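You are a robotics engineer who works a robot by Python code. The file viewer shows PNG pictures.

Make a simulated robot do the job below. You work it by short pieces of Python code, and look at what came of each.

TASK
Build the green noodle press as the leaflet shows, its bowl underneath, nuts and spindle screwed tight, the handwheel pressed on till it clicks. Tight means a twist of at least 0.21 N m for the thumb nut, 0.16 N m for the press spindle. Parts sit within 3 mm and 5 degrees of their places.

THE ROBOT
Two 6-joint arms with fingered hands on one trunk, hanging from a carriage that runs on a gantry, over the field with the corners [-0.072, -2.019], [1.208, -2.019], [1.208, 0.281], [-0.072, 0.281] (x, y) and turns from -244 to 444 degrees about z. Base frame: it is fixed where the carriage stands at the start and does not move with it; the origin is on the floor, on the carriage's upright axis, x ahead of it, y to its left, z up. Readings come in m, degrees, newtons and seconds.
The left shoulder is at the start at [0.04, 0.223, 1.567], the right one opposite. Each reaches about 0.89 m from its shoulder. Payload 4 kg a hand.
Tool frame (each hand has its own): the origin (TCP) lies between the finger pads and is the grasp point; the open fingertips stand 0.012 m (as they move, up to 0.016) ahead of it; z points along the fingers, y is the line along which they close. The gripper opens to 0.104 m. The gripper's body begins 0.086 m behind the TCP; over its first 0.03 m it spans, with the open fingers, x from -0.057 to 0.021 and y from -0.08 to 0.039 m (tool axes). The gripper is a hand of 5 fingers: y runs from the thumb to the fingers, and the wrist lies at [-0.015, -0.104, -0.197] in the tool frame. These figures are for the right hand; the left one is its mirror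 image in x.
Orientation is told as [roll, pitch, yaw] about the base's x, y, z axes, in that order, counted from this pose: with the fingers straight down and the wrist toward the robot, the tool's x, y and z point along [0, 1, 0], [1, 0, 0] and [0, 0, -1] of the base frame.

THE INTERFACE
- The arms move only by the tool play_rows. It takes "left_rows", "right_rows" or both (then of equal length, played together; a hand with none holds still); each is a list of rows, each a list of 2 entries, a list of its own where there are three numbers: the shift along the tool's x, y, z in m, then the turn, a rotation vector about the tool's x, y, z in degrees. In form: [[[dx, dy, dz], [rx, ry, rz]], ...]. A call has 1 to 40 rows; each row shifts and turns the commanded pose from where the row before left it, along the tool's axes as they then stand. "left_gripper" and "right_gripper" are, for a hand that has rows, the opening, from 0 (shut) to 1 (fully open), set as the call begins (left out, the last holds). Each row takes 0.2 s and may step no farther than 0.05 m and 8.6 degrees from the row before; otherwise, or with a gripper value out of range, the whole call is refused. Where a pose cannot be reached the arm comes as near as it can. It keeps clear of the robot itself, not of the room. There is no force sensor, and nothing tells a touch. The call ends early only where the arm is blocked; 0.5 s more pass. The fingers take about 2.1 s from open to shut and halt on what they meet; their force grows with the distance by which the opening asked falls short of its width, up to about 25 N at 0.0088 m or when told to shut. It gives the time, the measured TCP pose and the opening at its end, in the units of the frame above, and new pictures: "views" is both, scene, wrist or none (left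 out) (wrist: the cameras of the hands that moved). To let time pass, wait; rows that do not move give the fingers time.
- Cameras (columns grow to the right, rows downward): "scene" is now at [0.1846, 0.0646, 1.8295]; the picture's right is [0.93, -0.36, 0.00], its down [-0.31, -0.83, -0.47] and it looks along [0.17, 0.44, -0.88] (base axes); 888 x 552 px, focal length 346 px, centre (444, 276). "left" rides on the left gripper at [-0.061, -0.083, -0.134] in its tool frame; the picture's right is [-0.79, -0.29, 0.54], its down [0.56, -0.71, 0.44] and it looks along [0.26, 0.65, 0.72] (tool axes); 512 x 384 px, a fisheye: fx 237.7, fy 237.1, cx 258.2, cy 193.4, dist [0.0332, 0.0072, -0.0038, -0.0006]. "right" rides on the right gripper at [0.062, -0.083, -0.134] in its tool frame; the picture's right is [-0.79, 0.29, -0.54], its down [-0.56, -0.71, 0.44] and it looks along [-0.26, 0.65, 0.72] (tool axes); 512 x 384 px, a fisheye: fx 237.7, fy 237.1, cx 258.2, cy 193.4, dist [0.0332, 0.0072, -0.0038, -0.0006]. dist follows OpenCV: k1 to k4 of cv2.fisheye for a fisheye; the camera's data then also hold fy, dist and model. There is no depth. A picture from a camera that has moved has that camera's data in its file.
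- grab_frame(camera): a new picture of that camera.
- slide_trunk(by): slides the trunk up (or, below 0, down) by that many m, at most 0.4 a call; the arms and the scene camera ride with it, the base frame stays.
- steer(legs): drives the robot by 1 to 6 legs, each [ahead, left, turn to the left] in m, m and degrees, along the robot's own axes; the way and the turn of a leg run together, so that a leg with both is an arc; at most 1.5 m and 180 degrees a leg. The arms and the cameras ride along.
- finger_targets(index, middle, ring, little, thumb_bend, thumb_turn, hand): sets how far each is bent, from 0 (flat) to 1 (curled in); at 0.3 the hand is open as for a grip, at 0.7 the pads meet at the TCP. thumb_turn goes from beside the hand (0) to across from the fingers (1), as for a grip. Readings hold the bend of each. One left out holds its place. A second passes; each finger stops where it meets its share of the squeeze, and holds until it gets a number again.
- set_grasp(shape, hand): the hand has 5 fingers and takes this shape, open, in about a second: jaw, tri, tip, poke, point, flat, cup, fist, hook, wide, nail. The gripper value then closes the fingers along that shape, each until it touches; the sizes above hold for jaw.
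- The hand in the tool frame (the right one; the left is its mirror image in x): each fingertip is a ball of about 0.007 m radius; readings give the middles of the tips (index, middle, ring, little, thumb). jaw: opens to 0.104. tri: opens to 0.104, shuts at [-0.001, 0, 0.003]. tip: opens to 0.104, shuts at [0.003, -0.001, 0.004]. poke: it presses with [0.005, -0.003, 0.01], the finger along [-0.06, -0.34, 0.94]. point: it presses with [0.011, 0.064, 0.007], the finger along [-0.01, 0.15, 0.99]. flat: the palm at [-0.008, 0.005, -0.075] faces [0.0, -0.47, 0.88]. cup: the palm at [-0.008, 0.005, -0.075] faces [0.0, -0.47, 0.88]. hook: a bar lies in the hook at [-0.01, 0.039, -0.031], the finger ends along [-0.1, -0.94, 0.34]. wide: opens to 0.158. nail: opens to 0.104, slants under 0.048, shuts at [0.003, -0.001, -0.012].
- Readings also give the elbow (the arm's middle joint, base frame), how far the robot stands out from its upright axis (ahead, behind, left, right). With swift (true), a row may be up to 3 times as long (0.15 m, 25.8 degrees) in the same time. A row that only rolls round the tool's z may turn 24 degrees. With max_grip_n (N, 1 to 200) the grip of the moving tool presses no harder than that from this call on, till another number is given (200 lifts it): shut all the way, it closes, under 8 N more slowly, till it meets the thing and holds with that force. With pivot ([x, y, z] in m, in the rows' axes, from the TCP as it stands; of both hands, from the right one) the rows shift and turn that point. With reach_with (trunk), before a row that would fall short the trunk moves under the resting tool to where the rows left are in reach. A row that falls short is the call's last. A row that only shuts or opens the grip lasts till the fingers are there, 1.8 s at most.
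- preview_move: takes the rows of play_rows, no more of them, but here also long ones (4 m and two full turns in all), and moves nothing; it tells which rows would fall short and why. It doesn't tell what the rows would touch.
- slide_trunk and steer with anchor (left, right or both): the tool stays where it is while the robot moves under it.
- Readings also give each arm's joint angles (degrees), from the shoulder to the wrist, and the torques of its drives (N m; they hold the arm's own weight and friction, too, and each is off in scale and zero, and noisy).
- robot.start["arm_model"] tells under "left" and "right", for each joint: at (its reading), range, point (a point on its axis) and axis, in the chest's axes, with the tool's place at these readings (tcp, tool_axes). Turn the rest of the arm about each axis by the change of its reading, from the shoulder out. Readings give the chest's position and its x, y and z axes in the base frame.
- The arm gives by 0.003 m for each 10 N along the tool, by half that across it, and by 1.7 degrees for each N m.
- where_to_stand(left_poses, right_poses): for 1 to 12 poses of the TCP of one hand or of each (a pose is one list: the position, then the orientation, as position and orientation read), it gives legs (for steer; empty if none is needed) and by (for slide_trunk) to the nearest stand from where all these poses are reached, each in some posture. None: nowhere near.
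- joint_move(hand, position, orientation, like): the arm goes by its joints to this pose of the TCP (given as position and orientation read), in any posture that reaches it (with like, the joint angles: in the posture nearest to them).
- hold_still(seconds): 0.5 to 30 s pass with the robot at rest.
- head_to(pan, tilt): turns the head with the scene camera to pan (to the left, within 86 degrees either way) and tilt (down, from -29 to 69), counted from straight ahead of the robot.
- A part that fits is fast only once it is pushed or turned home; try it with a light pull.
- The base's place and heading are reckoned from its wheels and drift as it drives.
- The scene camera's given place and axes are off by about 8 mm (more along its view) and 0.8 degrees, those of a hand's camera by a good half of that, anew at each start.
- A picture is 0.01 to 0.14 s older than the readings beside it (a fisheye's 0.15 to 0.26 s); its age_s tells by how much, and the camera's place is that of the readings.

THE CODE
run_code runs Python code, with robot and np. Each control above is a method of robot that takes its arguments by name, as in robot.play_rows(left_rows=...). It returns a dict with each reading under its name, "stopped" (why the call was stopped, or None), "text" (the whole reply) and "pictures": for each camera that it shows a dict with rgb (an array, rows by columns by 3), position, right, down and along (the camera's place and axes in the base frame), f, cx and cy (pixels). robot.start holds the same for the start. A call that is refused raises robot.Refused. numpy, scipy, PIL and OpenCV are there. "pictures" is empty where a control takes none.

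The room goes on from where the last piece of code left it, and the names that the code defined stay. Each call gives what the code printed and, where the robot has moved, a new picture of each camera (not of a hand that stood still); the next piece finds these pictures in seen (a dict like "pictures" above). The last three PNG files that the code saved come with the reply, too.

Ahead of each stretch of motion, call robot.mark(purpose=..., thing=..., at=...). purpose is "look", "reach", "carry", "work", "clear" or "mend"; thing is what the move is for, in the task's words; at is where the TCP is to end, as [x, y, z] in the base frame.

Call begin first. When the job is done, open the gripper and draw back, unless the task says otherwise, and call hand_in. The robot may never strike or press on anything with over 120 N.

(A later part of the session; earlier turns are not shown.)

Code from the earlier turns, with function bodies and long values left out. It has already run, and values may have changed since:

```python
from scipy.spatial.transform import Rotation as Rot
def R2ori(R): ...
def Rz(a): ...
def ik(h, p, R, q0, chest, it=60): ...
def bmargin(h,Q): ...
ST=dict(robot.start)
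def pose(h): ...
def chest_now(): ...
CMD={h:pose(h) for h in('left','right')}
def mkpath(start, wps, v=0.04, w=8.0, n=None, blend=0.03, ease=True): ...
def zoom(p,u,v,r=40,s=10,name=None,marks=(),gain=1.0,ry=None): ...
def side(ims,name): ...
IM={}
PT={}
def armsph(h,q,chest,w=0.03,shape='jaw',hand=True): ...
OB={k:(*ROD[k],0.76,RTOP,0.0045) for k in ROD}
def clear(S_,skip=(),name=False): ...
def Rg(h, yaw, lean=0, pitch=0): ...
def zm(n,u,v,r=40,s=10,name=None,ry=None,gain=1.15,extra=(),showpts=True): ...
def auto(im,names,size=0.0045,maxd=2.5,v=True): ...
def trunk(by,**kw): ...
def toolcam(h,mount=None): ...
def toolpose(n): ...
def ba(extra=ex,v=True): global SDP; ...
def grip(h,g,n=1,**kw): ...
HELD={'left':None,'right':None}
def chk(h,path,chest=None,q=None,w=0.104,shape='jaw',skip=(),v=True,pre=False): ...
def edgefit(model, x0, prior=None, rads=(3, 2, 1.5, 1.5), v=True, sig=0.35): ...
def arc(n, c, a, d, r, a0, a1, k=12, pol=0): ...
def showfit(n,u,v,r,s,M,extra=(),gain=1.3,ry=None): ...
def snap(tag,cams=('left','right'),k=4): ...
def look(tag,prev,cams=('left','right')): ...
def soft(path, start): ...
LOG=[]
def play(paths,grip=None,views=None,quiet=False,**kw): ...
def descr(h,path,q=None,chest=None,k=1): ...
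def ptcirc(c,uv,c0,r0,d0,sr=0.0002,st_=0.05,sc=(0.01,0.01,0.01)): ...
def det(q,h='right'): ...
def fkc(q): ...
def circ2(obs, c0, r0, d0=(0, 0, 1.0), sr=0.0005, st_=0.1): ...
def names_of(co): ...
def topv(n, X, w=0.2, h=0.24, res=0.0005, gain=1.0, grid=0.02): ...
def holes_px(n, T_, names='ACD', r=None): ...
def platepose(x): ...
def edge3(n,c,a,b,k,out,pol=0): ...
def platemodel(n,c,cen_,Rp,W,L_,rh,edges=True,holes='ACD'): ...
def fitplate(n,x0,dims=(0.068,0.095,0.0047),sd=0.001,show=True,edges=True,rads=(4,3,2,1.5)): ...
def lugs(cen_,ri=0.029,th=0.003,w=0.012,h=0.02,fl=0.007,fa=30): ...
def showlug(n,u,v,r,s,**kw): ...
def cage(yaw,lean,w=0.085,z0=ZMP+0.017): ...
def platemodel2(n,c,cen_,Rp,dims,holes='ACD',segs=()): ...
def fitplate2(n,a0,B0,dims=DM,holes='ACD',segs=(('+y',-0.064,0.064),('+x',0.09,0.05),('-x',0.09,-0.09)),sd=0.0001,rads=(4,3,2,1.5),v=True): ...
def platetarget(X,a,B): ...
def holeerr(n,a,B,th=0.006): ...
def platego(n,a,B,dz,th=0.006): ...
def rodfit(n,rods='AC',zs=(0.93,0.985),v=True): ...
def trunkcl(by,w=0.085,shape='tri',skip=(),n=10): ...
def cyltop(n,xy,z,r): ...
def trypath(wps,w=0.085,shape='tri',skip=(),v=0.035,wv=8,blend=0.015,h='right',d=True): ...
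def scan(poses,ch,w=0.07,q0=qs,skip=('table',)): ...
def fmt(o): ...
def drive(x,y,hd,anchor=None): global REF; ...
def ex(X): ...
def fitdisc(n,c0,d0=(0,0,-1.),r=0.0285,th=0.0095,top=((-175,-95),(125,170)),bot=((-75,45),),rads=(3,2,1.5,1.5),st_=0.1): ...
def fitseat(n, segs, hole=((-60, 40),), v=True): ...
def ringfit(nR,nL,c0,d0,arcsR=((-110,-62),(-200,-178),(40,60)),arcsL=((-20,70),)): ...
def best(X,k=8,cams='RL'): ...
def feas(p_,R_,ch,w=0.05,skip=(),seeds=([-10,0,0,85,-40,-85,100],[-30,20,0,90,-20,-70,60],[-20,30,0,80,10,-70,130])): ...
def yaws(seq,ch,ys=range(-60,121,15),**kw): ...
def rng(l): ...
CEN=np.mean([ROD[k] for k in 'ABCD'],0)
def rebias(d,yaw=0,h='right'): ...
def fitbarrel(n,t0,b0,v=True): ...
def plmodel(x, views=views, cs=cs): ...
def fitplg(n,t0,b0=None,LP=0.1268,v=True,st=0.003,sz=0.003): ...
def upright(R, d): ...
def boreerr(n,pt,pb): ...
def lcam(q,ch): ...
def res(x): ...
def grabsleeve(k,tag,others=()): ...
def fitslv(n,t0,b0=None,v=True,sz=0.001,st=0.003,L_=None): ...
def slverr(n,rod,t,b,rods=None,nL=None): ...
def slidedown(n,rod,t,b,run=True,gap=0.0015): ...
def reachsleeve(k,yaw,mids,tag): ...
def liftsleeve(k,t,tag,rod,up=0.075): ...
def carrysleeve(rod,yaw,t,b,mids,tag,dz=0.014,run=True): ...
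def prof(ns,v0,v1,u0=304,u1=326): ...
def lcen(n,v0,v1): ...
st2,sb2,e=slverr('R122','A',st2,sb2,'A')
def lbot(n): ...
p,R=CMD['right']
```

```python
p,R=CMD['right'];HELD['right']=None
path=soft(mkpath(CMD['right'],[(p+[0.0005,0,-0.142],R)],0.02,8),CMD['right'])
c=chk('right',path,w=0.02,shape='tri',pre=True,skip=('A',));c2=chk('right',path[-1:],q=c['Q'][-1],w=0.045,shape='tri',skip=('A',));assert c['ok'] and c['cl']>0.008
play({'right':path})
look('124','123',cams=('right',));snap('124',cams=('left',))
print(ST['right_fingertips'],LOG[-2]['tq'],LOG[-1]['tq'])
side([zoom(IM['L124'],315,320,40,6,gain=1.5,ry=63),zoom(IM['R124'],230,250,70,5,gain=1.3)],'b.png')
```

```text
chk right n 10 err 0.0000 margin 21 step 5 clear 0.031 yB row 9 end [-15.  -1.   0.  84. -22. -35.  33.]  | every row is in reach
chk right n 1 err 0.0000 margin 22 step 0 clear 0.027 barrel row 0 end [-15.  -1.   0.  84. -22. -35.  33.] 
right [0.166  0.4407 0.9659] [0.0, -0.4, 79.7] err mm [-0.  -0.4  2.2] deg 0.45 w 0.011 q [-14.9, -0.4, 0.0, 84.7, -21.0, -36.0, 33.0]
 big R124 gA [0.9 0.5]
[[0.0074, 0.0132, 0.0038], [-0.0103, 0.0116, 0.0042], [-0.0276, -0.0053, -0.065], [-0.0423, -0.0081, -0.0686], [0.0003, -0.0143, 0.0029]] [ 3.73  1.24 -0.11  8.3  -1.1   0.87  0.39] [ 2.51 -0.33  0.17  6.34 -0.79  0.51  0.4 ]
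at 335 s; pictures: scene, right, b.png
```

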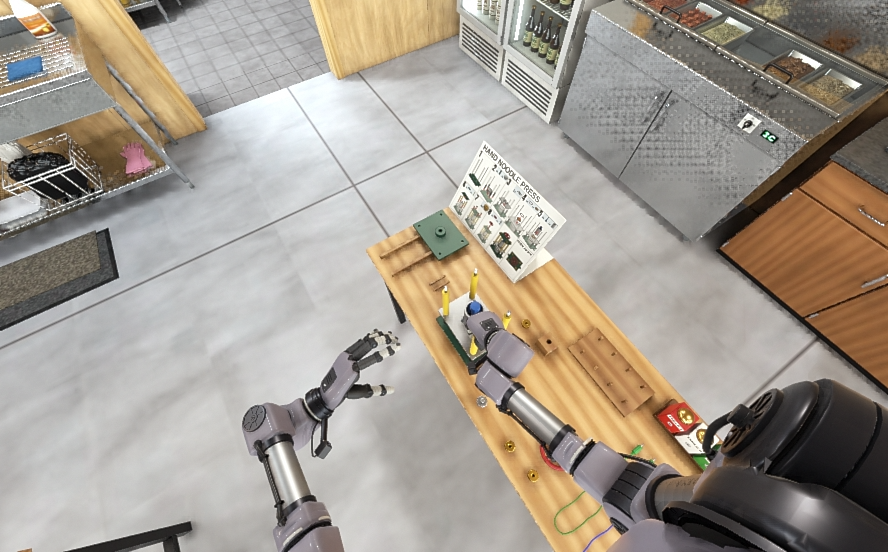

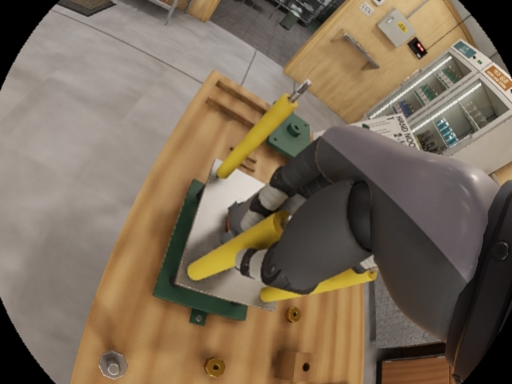

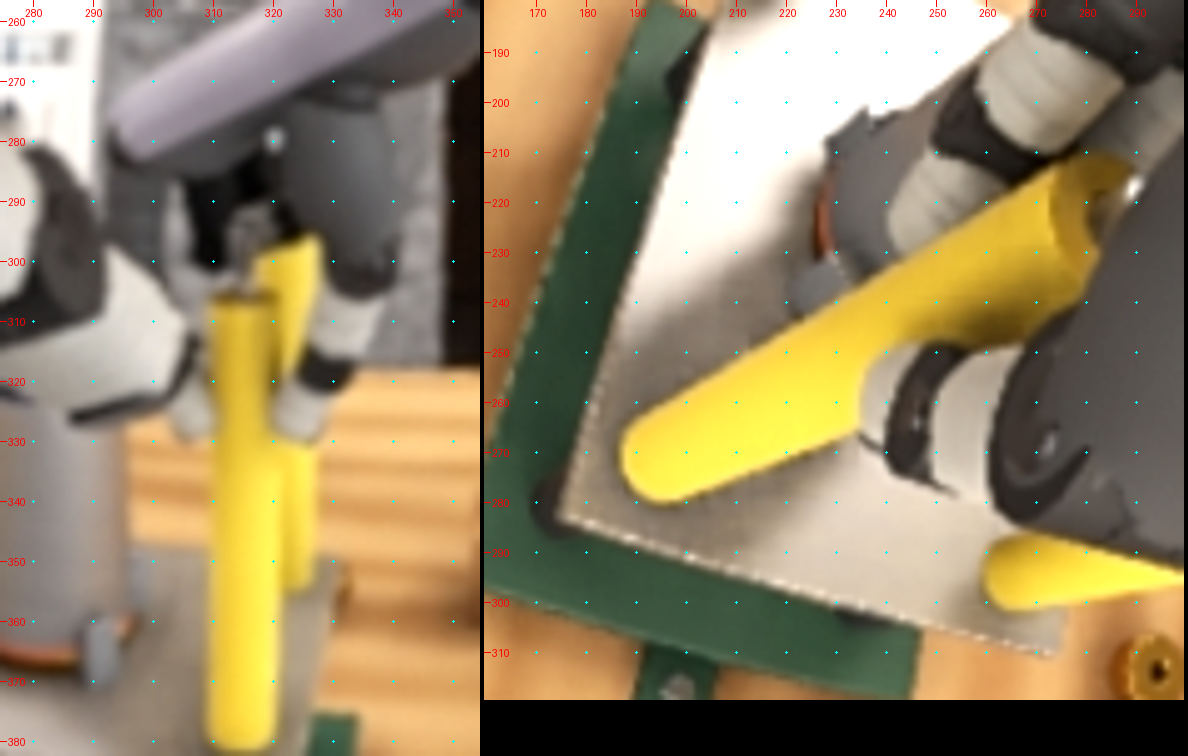

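```python
OB['yA']=(*PT['tA'][:2],0.83,0.993,0.0105)
for k in('y1','y2','y3','y4'): OB[k]=(*PT[k][:2],0.745,0.79,0.005)
pk=np.array([0.3372,0.896,0.786]);pl_=np.array([0.2178,0.5158,1.016])
for hd in(99.6,108,118):
  for y in(0.25,0.275):
    for z in(1.25,1.3,1.35,1.4):
        ch=np.array([-0.066,y,z,hd]);o=[]
        for yw in range(30,151,15):
            R_=Rg('right',yw);q=feas(pk,R_,ch,seeds=([30,0,0,50,-20,-60,40],[30,10,0,50,20,-60,0]))
            if q is not None: o.append('%d:q4=%d,q6=%d,c%d'%(yw,q[3],q[5],1e3*clear(armsph('right',q,ch,0.07,'tri'),('table',))))
        print(hd,y,z,o)
for z in(1.48,1.55,1.616): print(z,yaws([pl_,pl_+[0,0,0.07]],np.array([-0.068,0.022,z,99.6]),ys=range(0,151,15)))
```

```text
99.6 0.25 1.25 []
99.6 0.25 1.3 []
99.6 0.25 1.35 ['120:q4=34,q6=-51,c27']
99.6 0.25 1.4 ['90:q4=31,q6=-30,c21']
99.6 0.275 1.25 []
99.6 0.275 1.3 ['150:q4=33,q6=-74,c30']
99.6 0.275 1.35 ['135:q4=30,q6=-60,c51']
99.6 0.275 1.4 ['105:q4=40,q6=-39,c24']
108 0.25 1.25 ['120:q4=75,q6=-55,c21', '135:q4=66,q6=-64,c32']
108 0.25 1.3 ['105:q4=71,q6=-47,c22', '120:q4=65,q6=-52,c31', '135:q4=54,q6=-61,c27', '150:q4=32,q6=-72,c38']
108 0.25 1.35 ['120:q4=50,q6=-49,c27', '135:q4=28,q6=-58,c59']
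108 0.25 1.4 ['105:q4=40,q6=-36,c30']
108 0.275 1.25 ['105:q4=87,q6=-48,c29', '120:q4=82,q6=-51,c39', '135:q4=74,q6=-59,c43', '150:q4=64,q6=-72,c42']
108 0.275 1.3 ['105:q4=78,q6=-45,c35', '120:q4=73,q6=-49,c48', '135:q4=64,q6=-59,c45', '150:q4=51,q6=-71,c33']
108 0.275 1.35 ['105:q4=67,q6=-41,c20', '120:q4=60,q6=-47,c36', '135:q4=48,q6=-57,c44']
108 0.275 1.4 ['105:q4=52,q6=-36,c24', '120:q4=41,q6=-44,c53']
118 0.25 1.25 ['60:q4=90,q6=-57,c24', '75:q4=90,q6=-44,c45', '90:q4=88,q6=-31,c64', '105:q4=86,q6=-24,c80', '120:q4=81,q6=-28,c86']
118 0.25 1.3 ['75:q4=81,q6=-42,c22', '90:q4=80,q6=-34,c44', '105:q4=78,q6=-30,c65', '120:q4=72,q6=-35,c85', '135:q4=62,q6=-48,c79', '150:q4=48,q6=-64,c58']
118 0.25 1.35 ['90:q4=70,q6=-31,c25', '105:q4=67,q6=-31,c49', '120:q4=60,q6=-38,c67', '135:q4=46,q6=-51,c68']
118 0.25 1.4 ['105:q4=52,q6=-30,c46', '120:q4=38,q6=-40,c72']
118 0.275 1.25 ['45:q4=94,q6=-70,c20', '60:q4=95,q6=-55,c42', '75:q4=94,q6=-39,c64', '90:q4=91,q6=-24,c75']
118 0.275 1.3 ['75:q4=86,q6=-41,c37', '90:q4=85,q6=-30,c56', '105:q4=83,q6=-25,c78', '120:q4=79,q6=-28,c86']
118 0.275 1.35 ['90:q4=75,q6=-29,c36', '105:q4=73,q6=-27,c61', '120:q4=67,q6=-33,c85', '135:q4=57,q6=-46,c81', '150:q4=40,q6=-62,c74']
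118 0.275 1.4 ['90:q4=63,q6=-25,c24', '105:q4=60,q6=-27,c54', '120:q4=51,q6=-36,c78', '135:q4=29,q6=-51,c81']
1.48 [15, 30, 45, 60, 75, 90, 105, 120, 135, 150]
1.55 [0, 15, 30, 45, 60, 75, 90, 105, 120, 135, 150]
1.616 [0, 15, 30, 45, 60, 75, 90, 105, 120, 135, 150]
at 335 s; pictures: none, as the robot has not moved
```

```python
def yawrange(X,ch,y0=75,step=6,q6max=-14):
    q0=feas(X,Rg('right',y0),ch,skip=('A','B','C','D','yA','yB','yC','yD'))
    if q0 is None: return None
    out=[]
    for sg in(-1,1):
        q=q0.copy();y=y0
        while abs(y-y0)<200:
            q2,e=ik('right',X,Rg('right',y+sg*step),q,ch,it=25)[:2]
            if e>0.001 or q2[5]>q6max or q2[5]<-113 or q2[1]<-7.5 or q2[3]<22 or bmargin('right',q2[None])[0]<4 or np.abs(q2-q).max()>3.2*step: break
            q=q2;y+=sg*step
        out.append(y)
    return out
picks={'n1':[0.3886,0.4388,0.755],'n2':[0.2528,0.3313,0.755],'n3':[0.1159,0.1738,0.755],'n4':[0.1255,0.0812,0.755],'sp':[0.112,0.313,0.80],'wh':[0.23,0.085,0.76]}
for st_c in[(-0.068,0.022,99.6),(-0.068,-0.03,99.6),(-0.067,0.116,119),(-0.068,0.05,110),(-0.068,0.0,90)]:
  for z in(1.42,1.48):
    ch=np.array([st_c[0],st_c[1],z,st_c[2]])
    print(st_c,z,{k:yawrange(np.r_[PT['t'+k][:2],1.02],ch) for k in 'ABCD'},'cen',yawrange(np.r_[CEN[:2],1.06],ch))
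    print('     ',{k:(lambda l:(min(l),max(l),len(l)) if l else None)(yaws([np.array(v)],ch,ys=range(-90,151,30))) for k,v in picks.items()})
```

```text
(-0.068, 0.022, 99.6) 1.42 {'A': [69, 201], 'B': [15, 93], 'C': [-3, 189], 'D': [-3, 189]} cen [15, 195]
      {'n1': (30, 150, 5), 'n2': (0, 150, 6), 'n3': (120, 150, 2), 'n4': (150, 150, 1), 'sp': (120, 150, 2), 'wh': (-60, 150, 4)}
(-0.068, 0.022, 99.6) 1.48 {'A': [69, 201], 'B': [-3, 213], 'C': [-21, 201], 'D': [-27, 201]} cen [3, 195]
      {'n1': (30, 120, 2), 'n2': (0, 150, 5), 'n3': (120, 150, 2), 'n4': (150, 150, 1), 'sp': (120, 150, 2), 'wh': (-60, 150, 3)}
(-0.068, -0.03, 99.6) 1.42 {'A': [57, 195], 'B': [9, 201], 'C': [-15, 195], 'D': [-27, 195]} cen [9, 183]
      {'n1': (30, 120, 4), 'n2': (0, 150, 6), 'n3': (120, 150, 2), 'n4': (120, 150, 2), 'sp': (120, 150, 2), 'wh': (-60, 150, 4)}
(-0.068, -0.03, 99.6) 1.48 {'A': [57, 201], 'B': [-9, 201], 'C': [-33, 201], 'D': [-33, 183]} cen [-3, 195]
      {'n1': (30, 90, 2), 'n2': (0, 150, 5), 'n3': (120, 150, 2), 'n4': (150, 150, 1), 'sp': (90, 150, 3), 'wh': (-60, 150, 6)}
(-0.067, 0.116, 119) 1.42 {'A': None, 'B': None, 'C': [39, 75], 'D': None} cen None
      {'n1': (30, 60, 2), 'n2': (0, 60, 3), 'n3': None, 'n4': None, 'sp': (150, 150, 1), 'wh': None}
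(-0.067, 0.116, 119) 1.48 {'A': [9, 87], 'B': None, 'C': [21, 111], 'D': None} cen None
      {'n1': (30, 30, 1), 'n2': (0, 60, 3), 'n3': None, 'n4': None, 'sp': (150, 150, 1), 'wh': None}
(-0.068, 0.05, 110) 1.42 {'A': None, 'B': None, 'C': [21, 207], 'D': [21, 81]} cen None
      {'n1': (30, 60, 2), 'n2': (0, 150, 4), 'n3': (150, 150, 1), 'n4': None, 'sp': (120, 150, 2), 'wh': (30, 30, 1)}
(-0.068, 0.05, 110) 1.48 {'A': [3, 231], 'B': [9, 75], 'C': [3, 213], 'D': [-3, 213]} cen [21, 93]
      {'n1': (30, 30, 1), 'n2': (0, 150, 4), 'n3': (150, 150, 1), 'n4': None, 'sp': (120, 150, 2), 'wh': (30, 30, 1)}
(-0.068, 0.0, 90) 1.42 {'A': None, 'B': [-3, 183], 'C': None, 'D': [-45, 195]} cen [63, 171]
      {'n1': (30, 120, 4), 'n2': (0, 150, 6), 'n3': (120, 150, 2), 'n4': (120, 150, 2), 'sp': (120, 150, 2), 'wh': (30, 150, 3)}
(-0.068, 0.0, 90) 1.48 {'A': None, 'B': [-21, 189], 'C': None, 'D': [-27, 177]} cen [63, 183]
      {'n1': (30, 90, 2), 'n2': (0, 150, 6), 'n3': (120, 150, 2), 'n4': (120, 150, 2), 'sp': (120, 150, 2), 'wh': (-60, 150, 4)}
at 335 s; pictures: none, as the robot has not moved
```

```python
for st_c in[(-0.068,-0.06,108),(-0.068,-0.10,108),(-0.068,-0.07,104),(-0.068,-0.08,99.6)]:
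  for z in(1.40,1.45):
    ch=np.array([st_c[0],st_c[1],z,st_c[2]])
    print(st_c,z,{k:yawrange(np.r_[PT['t'+k][:2],1.02],ch,y0=105) for k in 'ABCD'},'cen',yawrange(np.r_[CEN[:2],1.08],ch,y0=105))
    print('     ',{k:yaws([np.array(v)],ch,ys=range(-30,181,30)) for k,v in picks.items()})
```

```text
(-0.068, -0.06, 108) 1.4 {'A': [21, 207], 'B': None, 'C': [-3, 195], 'D': [-9, 201]} cen [39, 195]
      {'n1': [30, 60, 90, 120], 'n2': [0, 30, 60, 90, 120, 150, 180], 'n3': [120, 150, 180], 'n4': [150, 180], 'sp': [90, 120, 150, 180], 'wh': [-30, 30, 60, 150, 180]}
(-0.068, -0.06, 108) 1.45 {'A': [9, 213], 'B': None, 'C': [-39, 207], 'D': [-39, 189]} cen [21, 201]
      {'n1': [30, 60, 90, 120], 'n2': [0, 30, 60, 90, 120, 150, 180], 'n3': [120, 150, 180], 'n4': [150, 180], 'sp': [90, 120, 150, 180], 'wh': [-30, 0, 30, 60, 150, 180]}
(-0.068, -0.1, 108) 1.4 {'A': [21, 201], 'B': None, 'C': [-27, 189], 'D': [-27, 171]} cen [27, 189]
      {'n1': [30, 60, 90, 120], 'n2': [0, 30, 60, 90, 120, 150, 180], 'n3': [90, 120, 150, 180], 'n4': [120, 150, 180], 'sp': [60, 90, 120, 150, 180], 'wh': [-30, 0, 30, 60, 150, 180]}
(-0.068, -0.1, 108) 1.45 {'A': [9, 207], 'B': [9, 207], 'C': [-15, 183], 'D': [-15, 165]} cen [9, 195]
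      {'n1': [30, 60, 90], 'n2': [0, 30, 60, 90, 120, 150, 180], 'n3': [120, 150, 180], 'n4': [150, 180], 'sp': [-30, 60, 90, 120, 150, 180], 'wh': [-30, 0, 30, 60, 150, 180]}
(-0.068, -0.07, 104) 1.4 {'A': [15, 201], 'B': [21, 105], 'C': [-21, 201], 'D': [-39, 183]} cen [27, 183]
      {'n1': [30, 60, 90, 120], 'n2': [0, 30, 60, 90, 120, 150, 180], 'n3': [120, 150, 180], 'n4': [120, 150, 180], 'sp': [90, 120, 150, 180], 'wh': [-30, 30, 60, 150, 180]}
(-0.068, -0.07, 104) 1.45 {'A': [3, 201], 'B': [3, 207], 'C': [-27, 189], 'D': [-27, 177]} cen [9, 189]
      {'n1': [30, 60, 90], 'n2': [0, 30, 60, 90, 120, 150, 180], 'n3': [120, 150, 180], 'n4': [150, 180], 'sp': [90, 120, 150, 180], 'wh': [-30, 0, 30, 60, 150, 180]}
(-0.068, -0.08, 99.6) 1.4 {'A': [45, 189], 'B': [9, 195], 'C': [-15, 189], 'D': [-21, 171]} cen [15, 177]
      {'n1': [30, 60, 90, 120], 'n2': [0, 30, 60, 90, 120, 150, 180], 'n3': [120, 150, 180], 'n4': [120, 150, 180], 'sp': [120, 150, 180], 'wh': [30, 60, 120, 150, 180]}
(-0.068, -0.08, 99.6) 1.45 {'A': [39, 195], 'B': [-3, 195], 'C': [-9, 177], 'D': [-9, 159]} cen [-3, 183]
      {'n1': [30, 60, 90], 'n2': [0, 30, 60, 90, 120, 150, 180], 'n3': [120, 150, 180], 'n4': [120, 150, 180], 'sp': [90, 120, 150, 180], 'wh': [-30, 30, 60, 120, 150, 180]}
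at 335 s; pictures: none, as the robot has not moved
```

```python
FAR=np.array([-0.066,0.275,1.38,110.]);YB=120
def tostand(X,R_,c_from,c_to):
    Z=Rz(c_to[3]-c_from[3]);return (Z@(np.asarray(X)-c_from[:3])+c_to[:3],Z@R_)
Rb=Rg('right',YB)
for X in (pk,pk+[0,0,0.05],pk+[0,0,0.12]):
    q=feas(X,Rb,FAR,seeds=([30,0,0,50,-20,-60,40],[30,10,0,50,20,-60,0]));print(q.round(),clear(armsph('right',q,FAR,0.07,'tri'),('table',),name=True))
c0=np.array(chest_now());P1=tostand(pk+[0,0,0.05],Rb,FAR,c0);print(P1[0],R2ori(P1[1]))
p,R=CMD['right']
path=trypath([(p+[0,0,0.125],R),(np.array([0.30,0.50,1.10]),Rg('right',95)),P1],w=0.046,v=0.04,d=True)
```

```text
[ 11.  40.   0.  53.  70. -44. -50.] (np.float64(0.04619089923106972), 'D')
[  4.  45.   0.  68.  68. -46. -36.] (np.float64(0.07763233043612539), 'D')
[ -4.  55.   0.  82.  69. -46. -23.] (np.float64(0.13227633065839106), 'D')
[0.4416 0.5612 1.0729] [  0.       0.     109.6422]
chk right n 14 err 0.0001 margin 22 step 14 clear 0.012 yA row 0 end [  4.  45.   0.  68.  68. -46. -36.]  | every row is in reach
12:yA 15:yA 27:A 58:A 68:A 72:B 69:B 80:B 91:D 102:D 122:D 134:leaflet 124:leaflet 122:leaflet
[0.166 0.441 0.979] [-0. -1. 80.] [-16.  -1.  88. -21. -38.  31.]
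[0.166 0.441 1.008] [-0. -1. 80.] [-17.  -1.  95. -18. -44.  28.]
[0.166 0.441 1.045] [-0. -1. 80.] [-18.  -1. 103. -17. -50.  25.]
[0.168 0.442 1.082] [-0. -1. 80.] [-18.  -1. 111. -15. -57.  23.]
[0.199 0.456 1.091] [-0. -0. 84.] [-18.   8. 112.  -6. -59.  22.]
[0.233 0.47  1.094] [-0. -0. 87.] [-17.  17. 110.   3. -57.  22.]
[0.267 0.485 1.097] [-0. -0. 91.] [-17.  26. 108.  13. -54.  20.]
[0.301 0.5   1.099] [-0. -0. 95.] [-16.  34. 104.  22. -50.  16.]
[0.334 0.515 1.093] [ 0.  0. 99.] [-14.  39.  98.  32. -46.   9.]
[0.368 0.529 1.087] [  0.   0. 102.] [-11.  42.  91.  43. -43.  -2.]
[0.401 0.544 1.081] [  0.   0. 105.] [ -6.  44.  82.  55. -43. -16.]
[0.428 0.555 1.075] [  0.   0. 108.] [ -0.  45.  73.  64. -44. -29.]
[0.439 0.56  1.073] [  0.   0. 109.] [  3.  45.  69.  67. -46. -35.]
[0.442 0.561 1.073] [  0.   0. 110.] [  4.  45.  68.  68. -46. -36.]
at 335 s; pictures: scene
```

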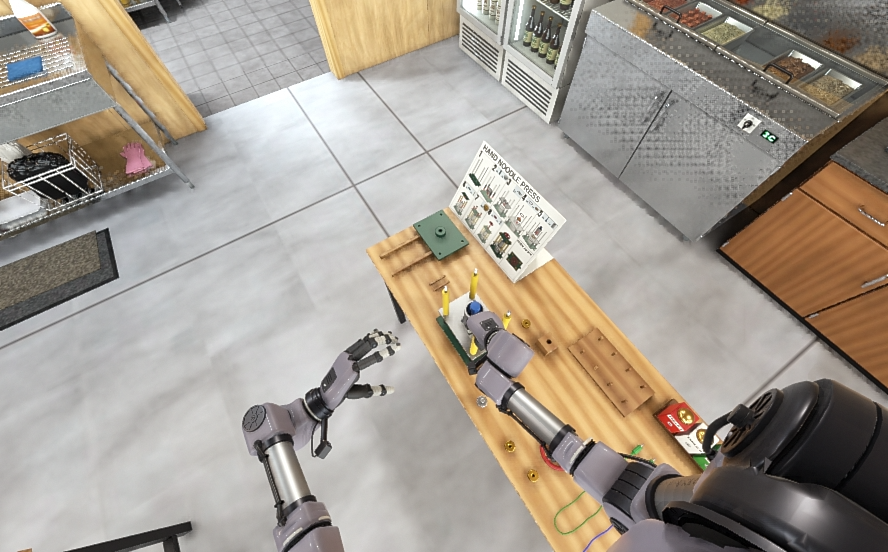

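```python
c=chk('right',path,w=0.066,shape='tri',pre=True);assert c['ok'] and c['cl']>0.01
robot.mark(purpose='clear',thing='yellow sleeve',at=[0.166,0.441,1.09])
grip('right',0.62,n=1,max_grip_n=200)
robot.mark(purpose='reach',thing='green top plate',at=[0.337,0.896,0.786])
play({'right':path})
snap('125');auto('R125',['gA','gB','gC','gD','boss'],maxd=4);ba(ex,v=False)
# clearance during the drive
qR=np.array(ST['right_joint angles']);qL=np.array(ST['left_joint angles']);c0=np.array(chest_now())
for f in np.linspace(0,1,7):
    ch=c0+(np.r_[FAR[:2],c0[2],FAR[3]]-c0)*f;print(np.round(clear(armsph('right',qR,ch,0.066,'tri'),name=True)[0],3),np.round(clear(armsph('left',qL,ch,0.104,'jaw'),name=True)[0],3),end=' | ')
zoom(IM['L125'],290,320,70,6,'a.png',gain=1.5,ry=62)
```

```text
chk right n 14 err 0.0001 margin 22 step 14 clear 0.013 A row 0 end [  4.  45.   0.  68.  68. -46. -36.]  | every row is in reach
w 0.0628 tips [[0.0089, 0.0384, 0.0048], [-0.0094, 0.0386, 0.0041], [-0.0263, -0.0072, -0.0564], [-0.0421, -0.0101, -0.0617], [0.0002, -0.0406, 0.0029]] bend [0.46, 0.46, 0.95, 0.96, 0.46, 0.99] t 337.0
right [0.4435 0.5613 1.072 ] [0.5, 0.3, 109.3] err mm [ 1.9  0.1 -0.9] deg 0.68 w 0.063 q [4.4, 45.2, 0.0, 66.8, 68.1, -46.7, -36.7]
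R125 gA(0.9,1.3) gB(0.8,1.1) gC(0.6,1.0) gD(0.6,0.9) boss(0.8,1.1)
 big R124 gA [0.9 0.5]
0.12 0.248 | 0.134 0.261 | 0.15 0.267 | 0.166 0.278 | 0.183 0.294 | 0.199 0.306 | 0.216 0.323 |
at 340 s; pictures: scene, right, a.png
```

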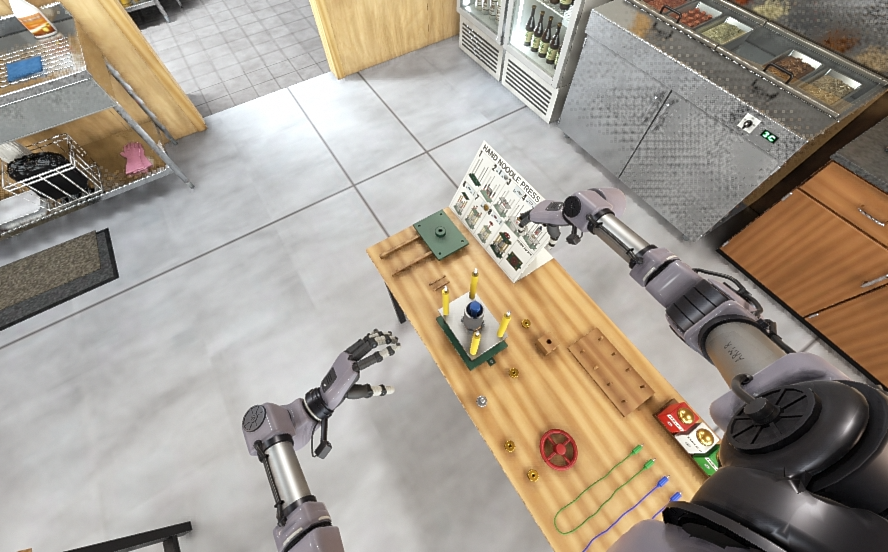

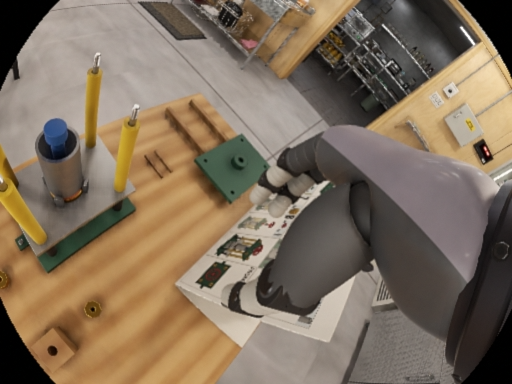

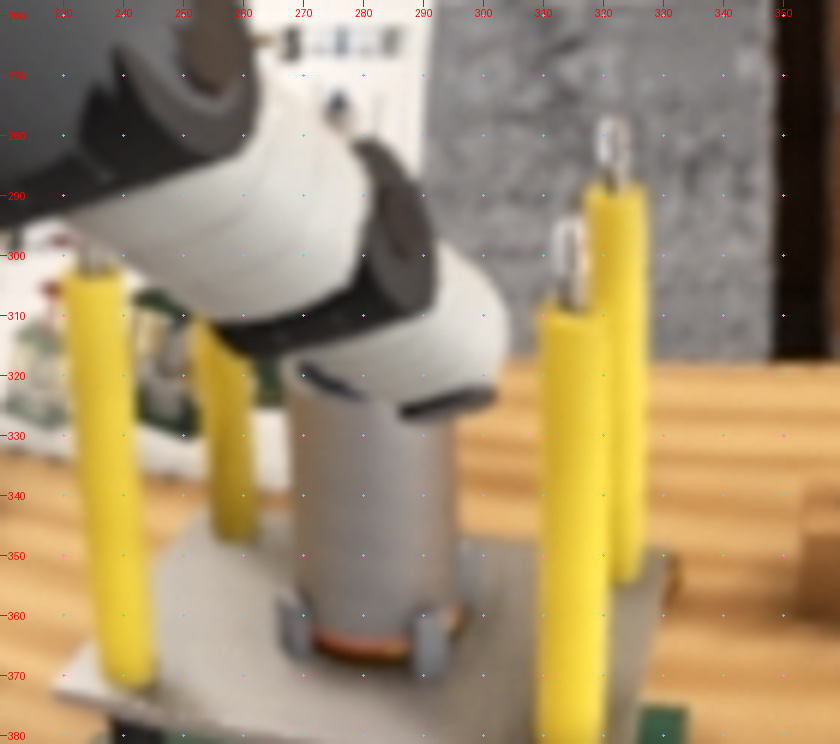

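```python
auto('R125',['n1','blk'],maxd=3);ba(ex,v=False)
drive(*FAR[[0,1,3]])
by=FAR[2]-chest_now()[2];cl=trunkcl(by,w=0.066);assert cl>40
trunk(float(by))
snap('126',cams=('right',));zm('R126',235,240,110,4,'a.png',ry=100)
print(pose('right')[0],CMD['right'][0])
```

```text
R125 n1(0.8,0.8) blk(2.0,0.5)
 big R124 gA [0.9 0.5]
None [ -0.0687   0.2767   1.6163 109.8103]
left [-0.1325  0.6918  1.1479] [-50.2, -50.6, 54.6] err mm [1.5 0.1 1.8] deg 0.20 w 0.1037 q [19.7, -8.2, 0.0, 55.4, 90.2, -90.9, -75.1]
right [0.337  0.896  1.0715] [0.4, 0.3, 119.5] err mm [ 0.5 -0.6 -1.4] deg 0.59 w 0.063 q [4.3, 45.1, 0.0, 66.9, 67.8, -46.6, -36.6]
[(216, 'leaflet', 325, 'C'), (204, 'leaflet', 319, 'yC'), (192, 'leaflet', 299, 'table'), (180, 'leaflet', 273, 'table'), (168, 'leaflet', 246, 'table'), (156, 'leaflet', 220, 'table'), (140, 'D', 194, 'table'), (117, 'D', 168, 'table'), (96, 'D', 141, 'table'), (77, 'D', 115, 'table')]
trunk [-0.0691, 0.2761, 1.3805] -0.2358
left [-0.1344  0.6942  0.91  ] [-50.2, -50.6, 54.6] err mm [-0.4  2.5  0.2] deg 0.20 w 0.1037 q [19.7, -8.2, 0.0, 55.4, 90.2, -90.9, -75.0]
right [0.3375 0.8973 0.8363] [0.4, 0.4, 119.5] err mm [ 1.   0.7 -0.3] deg 0.65 w 0.063 q [4.2, 45.1, 0.0, 67.0, 67.8, -46.7, -36.4]
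[0.3375 0.8973 0.8363] [0.3365 0.8966 0.8366]
at 346 s; pictures: scene, right, left, a.png
```

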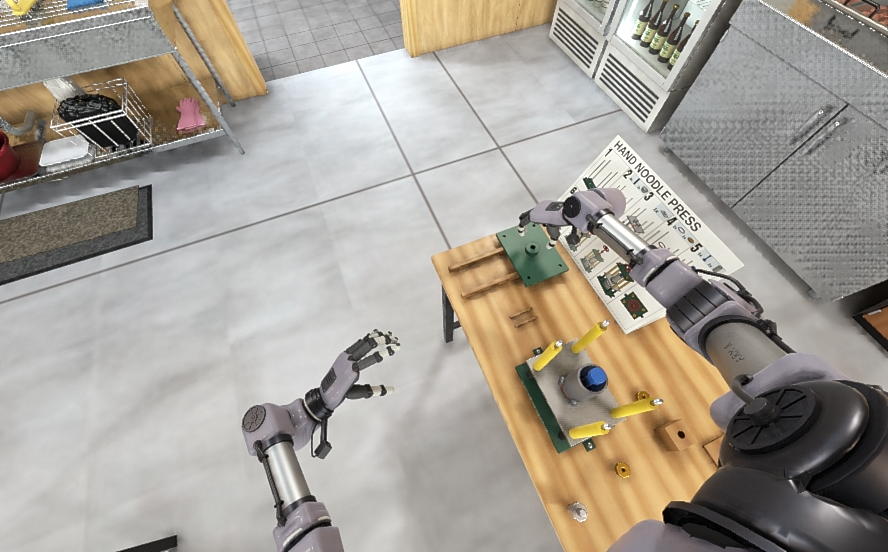

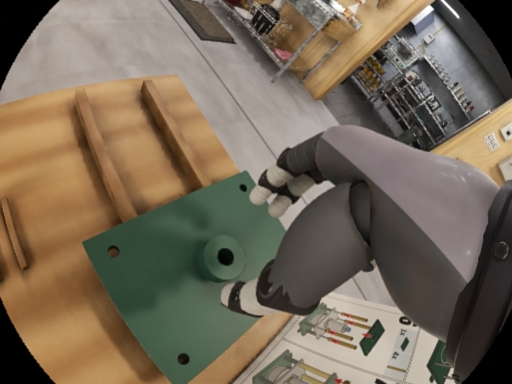

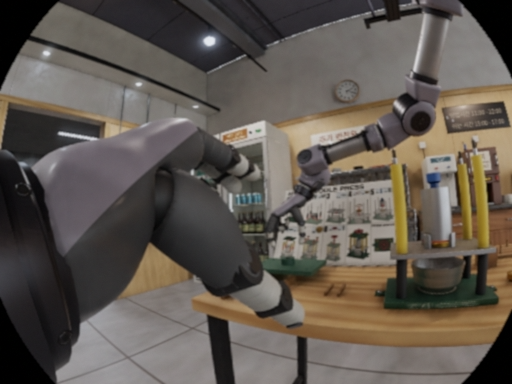

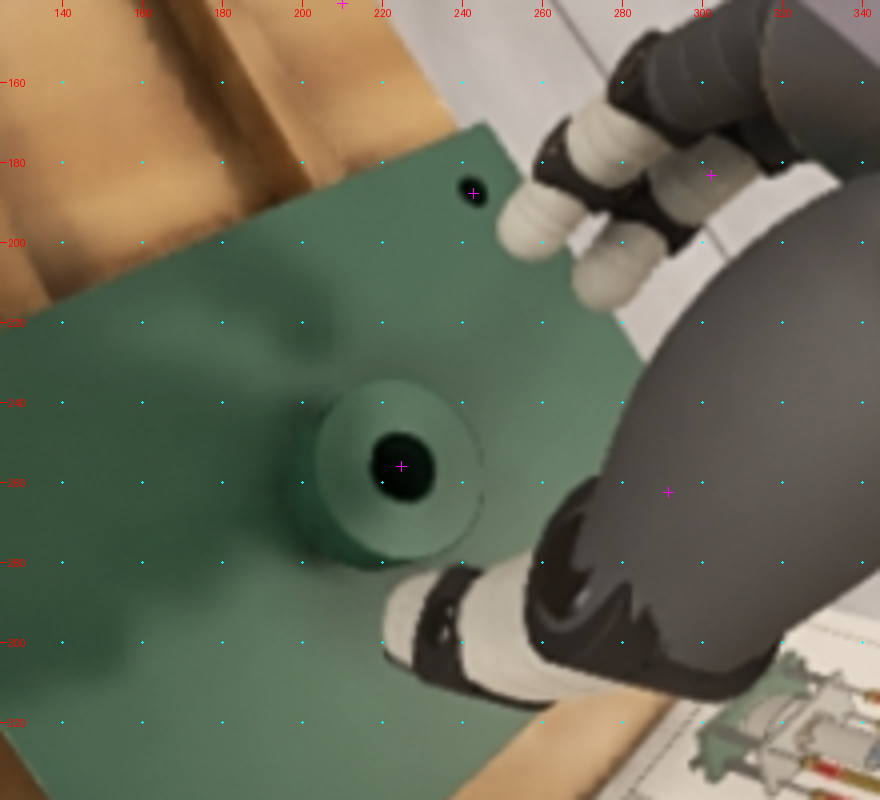

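```python
snap('126',cams=('left',))
def topmodel(n,c,a,B,d,holes='ABC',segs=(),boss=(0,345),outer=(-170,60)):
    M=platemodel2(n,c,a,B,d[:3],holes,segs)
    if boss: M+=arc(n,c,a+B[:,2]*d[3],B[:,2],d[4],*boss,24,pol=1)
    if outer: M+=arc(n,c,a+B[:,2]*d[3],B[:,2],d[5],*outer,16)
    return M
def fittop(n,a0,B0,dims,sd=0.0001,rads=(4,3,2,1.5),v=True,**kw):
    tc=toolcam('right');pp=lambda x:(x[:3],Rot.from_rotvec(x[3:6]*10).as_matrix()@B0)
    def model(x): return topmodel(n,tc,*pp(x),x[6:12],**kw)
    x=edgefit(model,np.r_[a0,0,0,0,dims],prior=lambda y:(y[6:12]-dims)/sd,rads=rads,v=v)
    return (*pp(x),model(x),x[6:12])
p,R=toolpose('R126');a0=R.T@(np.array([0.3373,0.8961,0.7726])-p);B0=R.T
SEG=(('-x',-0.09,0.09),('-y',-0.064,0.064),('+x',-0.09,-0.04),('+y',-0.064,-0.052))
a_,B_,M,DT=fittop('R126',a0,B0,np.array([0.068,0.095,0.0047,0.018,0.0068,0.018]),sd=0.002,segs=SEG,outer=(-100,100))
print(a_,DT,np.degrees(Rot.from_matrix(R@B_).as_rotvec()),p+R@a_)
showfit('R126',185,275,110,4,M).save('a.png')
zoom(IM['L126'],295,265,40,9,'b.png',gain=1.5,ry=25)
```

```text
fit mm [-0.39 -0.17 63.73  0.21 -0.01 -0.2  68.01 95.28  4.74 18.16  7.66 19.52] sd [0.06 0.06 0.17 0.14 0.35 0.07 0.09 0.1  0.04 0.23 0.07 0.13] rms 0.51
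[-0.0004 -0.0002  0.0637] [0.068  0.0953 0.0047 0.0182 0.0077 0.0195] [-0.1009 -0.066   0.116 ] [0.3376 0.896  0.7728]
at 346 s; pictures: a.png, b.png
```

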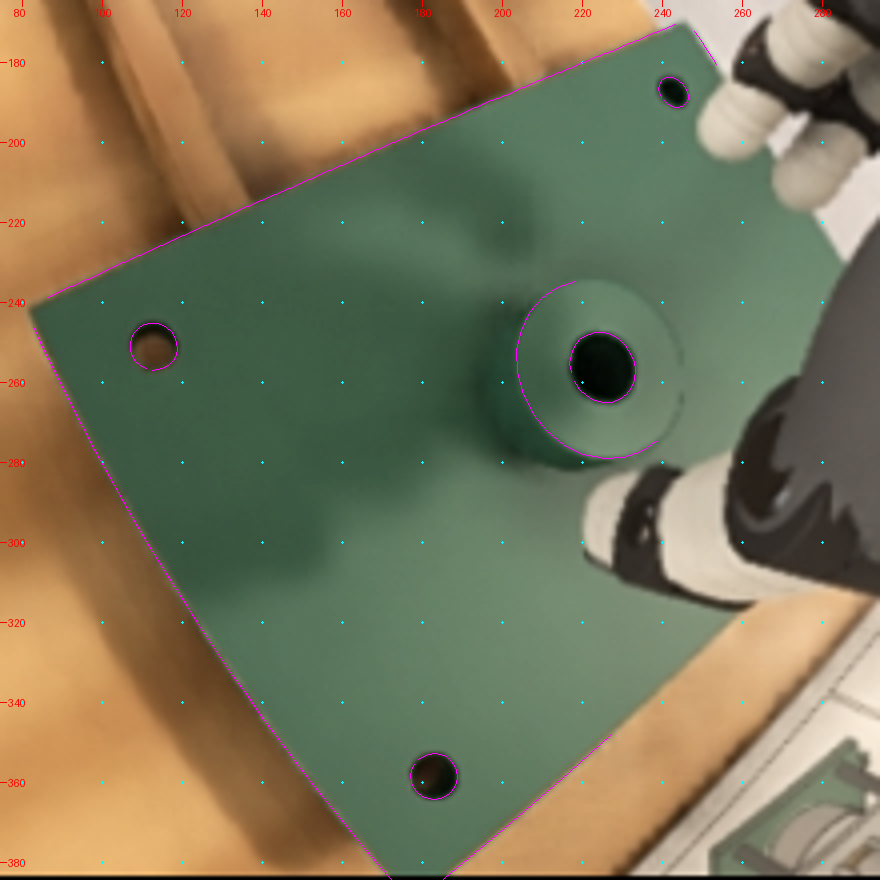

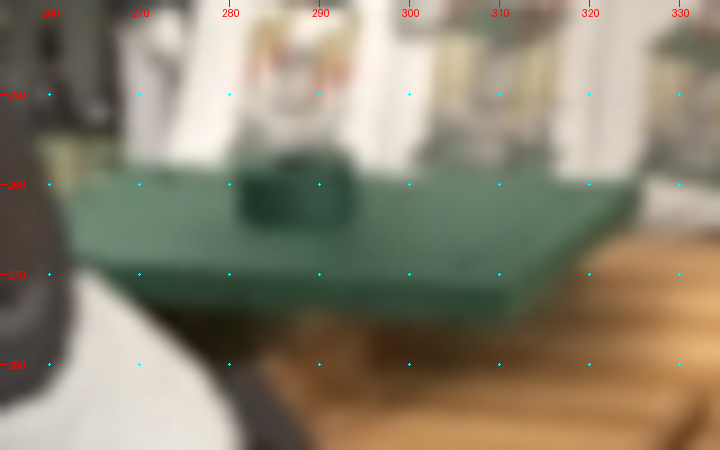

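```python
p,R=CMD['right'];pm,Rm=toolpose('R126')
d=Rm@(a_-[-0.001,0,0.0142]);print(d)
path=soft(mkpath(CMD['right'],[(p+d,R)],0.016,8),CMD['right']);c=chk('right',path,w=0.066,shape='tri',pre=True,skip=('table',));assert c['ok'] and c['cl']>0.03
play({'right':path})
snap('127',cams=('right',))
SEG2=(('-x',-0.09,0.09),('-y',-0.064,0.02),('+y',-0.064,-0.052))
a_,B_,M,_=fittop('R127',np.array([-0.001,0,0.0142]),B_,DT,segs=SEG2,holes='AC',outer=(-100,20),rads=(6,4,3,2,1.5))
print(a_,LOG[-2]['tq'],LOG[-1]['tq']);showfit('R127',185,265,130,3.5,M).save('a.png')
```

```text
[-0.0006 -0.0009 -0.0495]
chk right n 6 err 0.0001 margin 51 step 4 clear 0.045 D row 5 end [ 11.  40.   0.  53.  70. -44. -49.]  | every row is in reach
right [0.3368 0.8952 0.7841] [0.4, 0.3, 119.5] err mm [ 0.9 -0.4 -3. ] deg 0.59 w 0.063 q [11.6, 39.7, 0.0, 52.0, 69.8, -44.6, -49.6]
fit mm [-1.57  0.22 11.79 -0.19 -0.37  0.08 68.05 95.38  4.8  18.17  7.65 19.58] sd [0.05 0.09 0.19 0.17 0.38 0.1  0.08 0.08 0.05 0.1  0.05 0.09] rms 0.67
[-0.0016  0.0002  0.0118] [ 8.75 15.23 -0.08  5.08 -0.61  0.7   0.41] [ 9.74 15.28  0.42  5.17 -0.39  0.46  0.25]
at 347 s; pictures: scene, right, a.png
```

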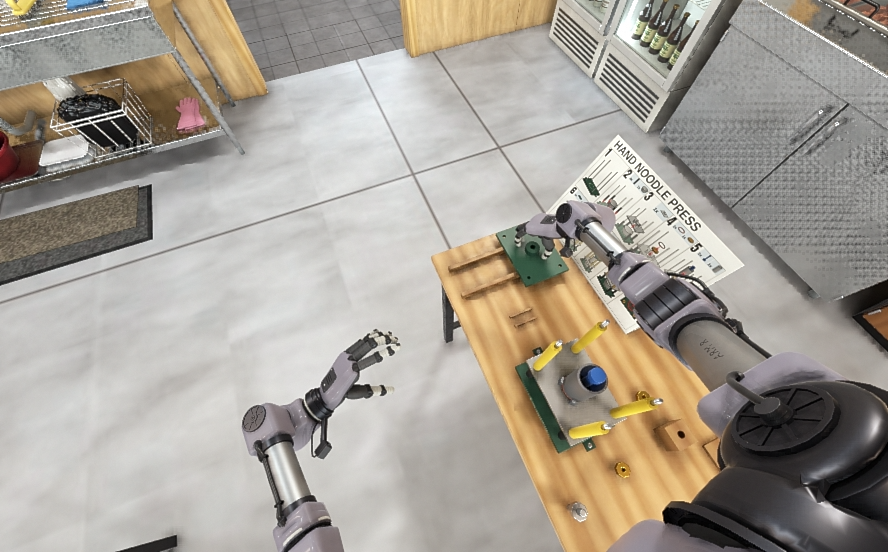

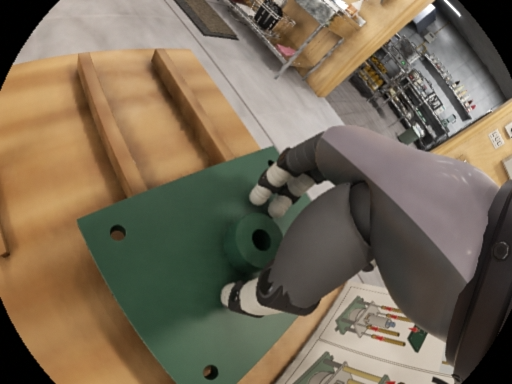

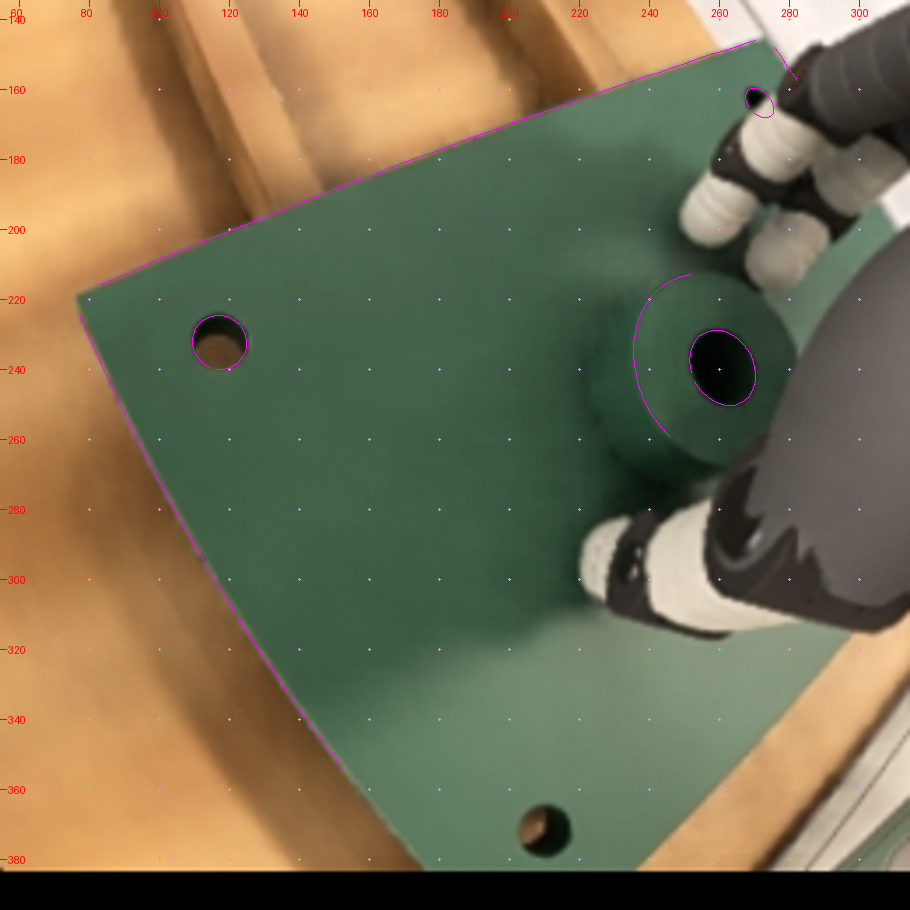

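```python
p,R=CMD['right']
play({'right':[(p+[0,0,0.002],R)]},{'right':0.0},max_grip_n=25);grip('right',0.0,n=1)
robot.mark(purpose='carry',thing='green top plate',at=[0.218,0.516,1.018])
p,R=CMD['right'];play({'right':[(p+[0,0,0.028*f],R) for f in(0.1,0.35,0.7,1)]});print(ST['right_fingertips'],ST['right_joint torques'])
snap('128')
a_,B_,M,_=fittop('R128',a_+[0,0,0.001],B_,DT,segs=SEG2,holes='ABC',outer=(-60,20),rads=(6,4,3,2,1.5))
pm,Rm=toolpose('R128');print(a_,np.degrees(Rot.from_matrix(Rm@B_).as_rotvec()),pm+Rm@a_);showfit('R128',185,265,130,3.5,M).save('a.png')
zoom(IM['L128'],295,255,40,9,'b.png',gain=1.5,ry=30)
```

```text
right [0.336  0.8945 0.7875] [0.4, 0.3, 119.5] err mm [ 0.1 -1.1 -1.6] deg 0.59 w 0.0327 q [10.9, 40.0, 0.0, 53.2, 69.7, -44.6, -48.8]
w 0.0285 tips [[0.0068, 0.0217, 0.0038], [-0.0101, 0.023, 0.0035], [-0.0257, -0.0074, -0.0612], [-0.0421, -0.0096, -0.0658], [0.0006, -0.0218, 0.0033]] bend [0.59, 0.58, 0.99, 0.99, 0.58, 1.0] t 349.6
right [0.338  0.896  0.8149] [0.5, 0.4, 119.5] err mm [ 2.1  0.4 -2.2] deg 0.71 w 0.0266 q [7.0, 42.8, 0.0, 61.4, 68.4, -46.0, -41.4]
[[0.0068, 0.0217, 0.0038], [-0.0101, 0.023, 0.0035], [-0.0271, -0.0039, -0.0664], [-0.0432, -0.008, -0.0696], [0.0006, -0.0218, 0.0033]] [12.4, 19.05, 0.0, 7.93, -0.52, 1.19, 0.42]
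fit mm [-2.52  0.6  14.53  0.35  1.02  1.19 67.94 95.16  4.79 18.17  7.68 19.59] sd [0.05 0.06 0.12 0.12 0.39 0.09 0.08 0.06 0.05 0.09 0.06 0.1 ] rms 0.65
[-0.0025  0.0006  0.0145] [-0.4515  0.2816 -0.7104] [0.3399 0.8972 0.8003]
at 352 s; pictures: scene, right, a.png, b.png
```

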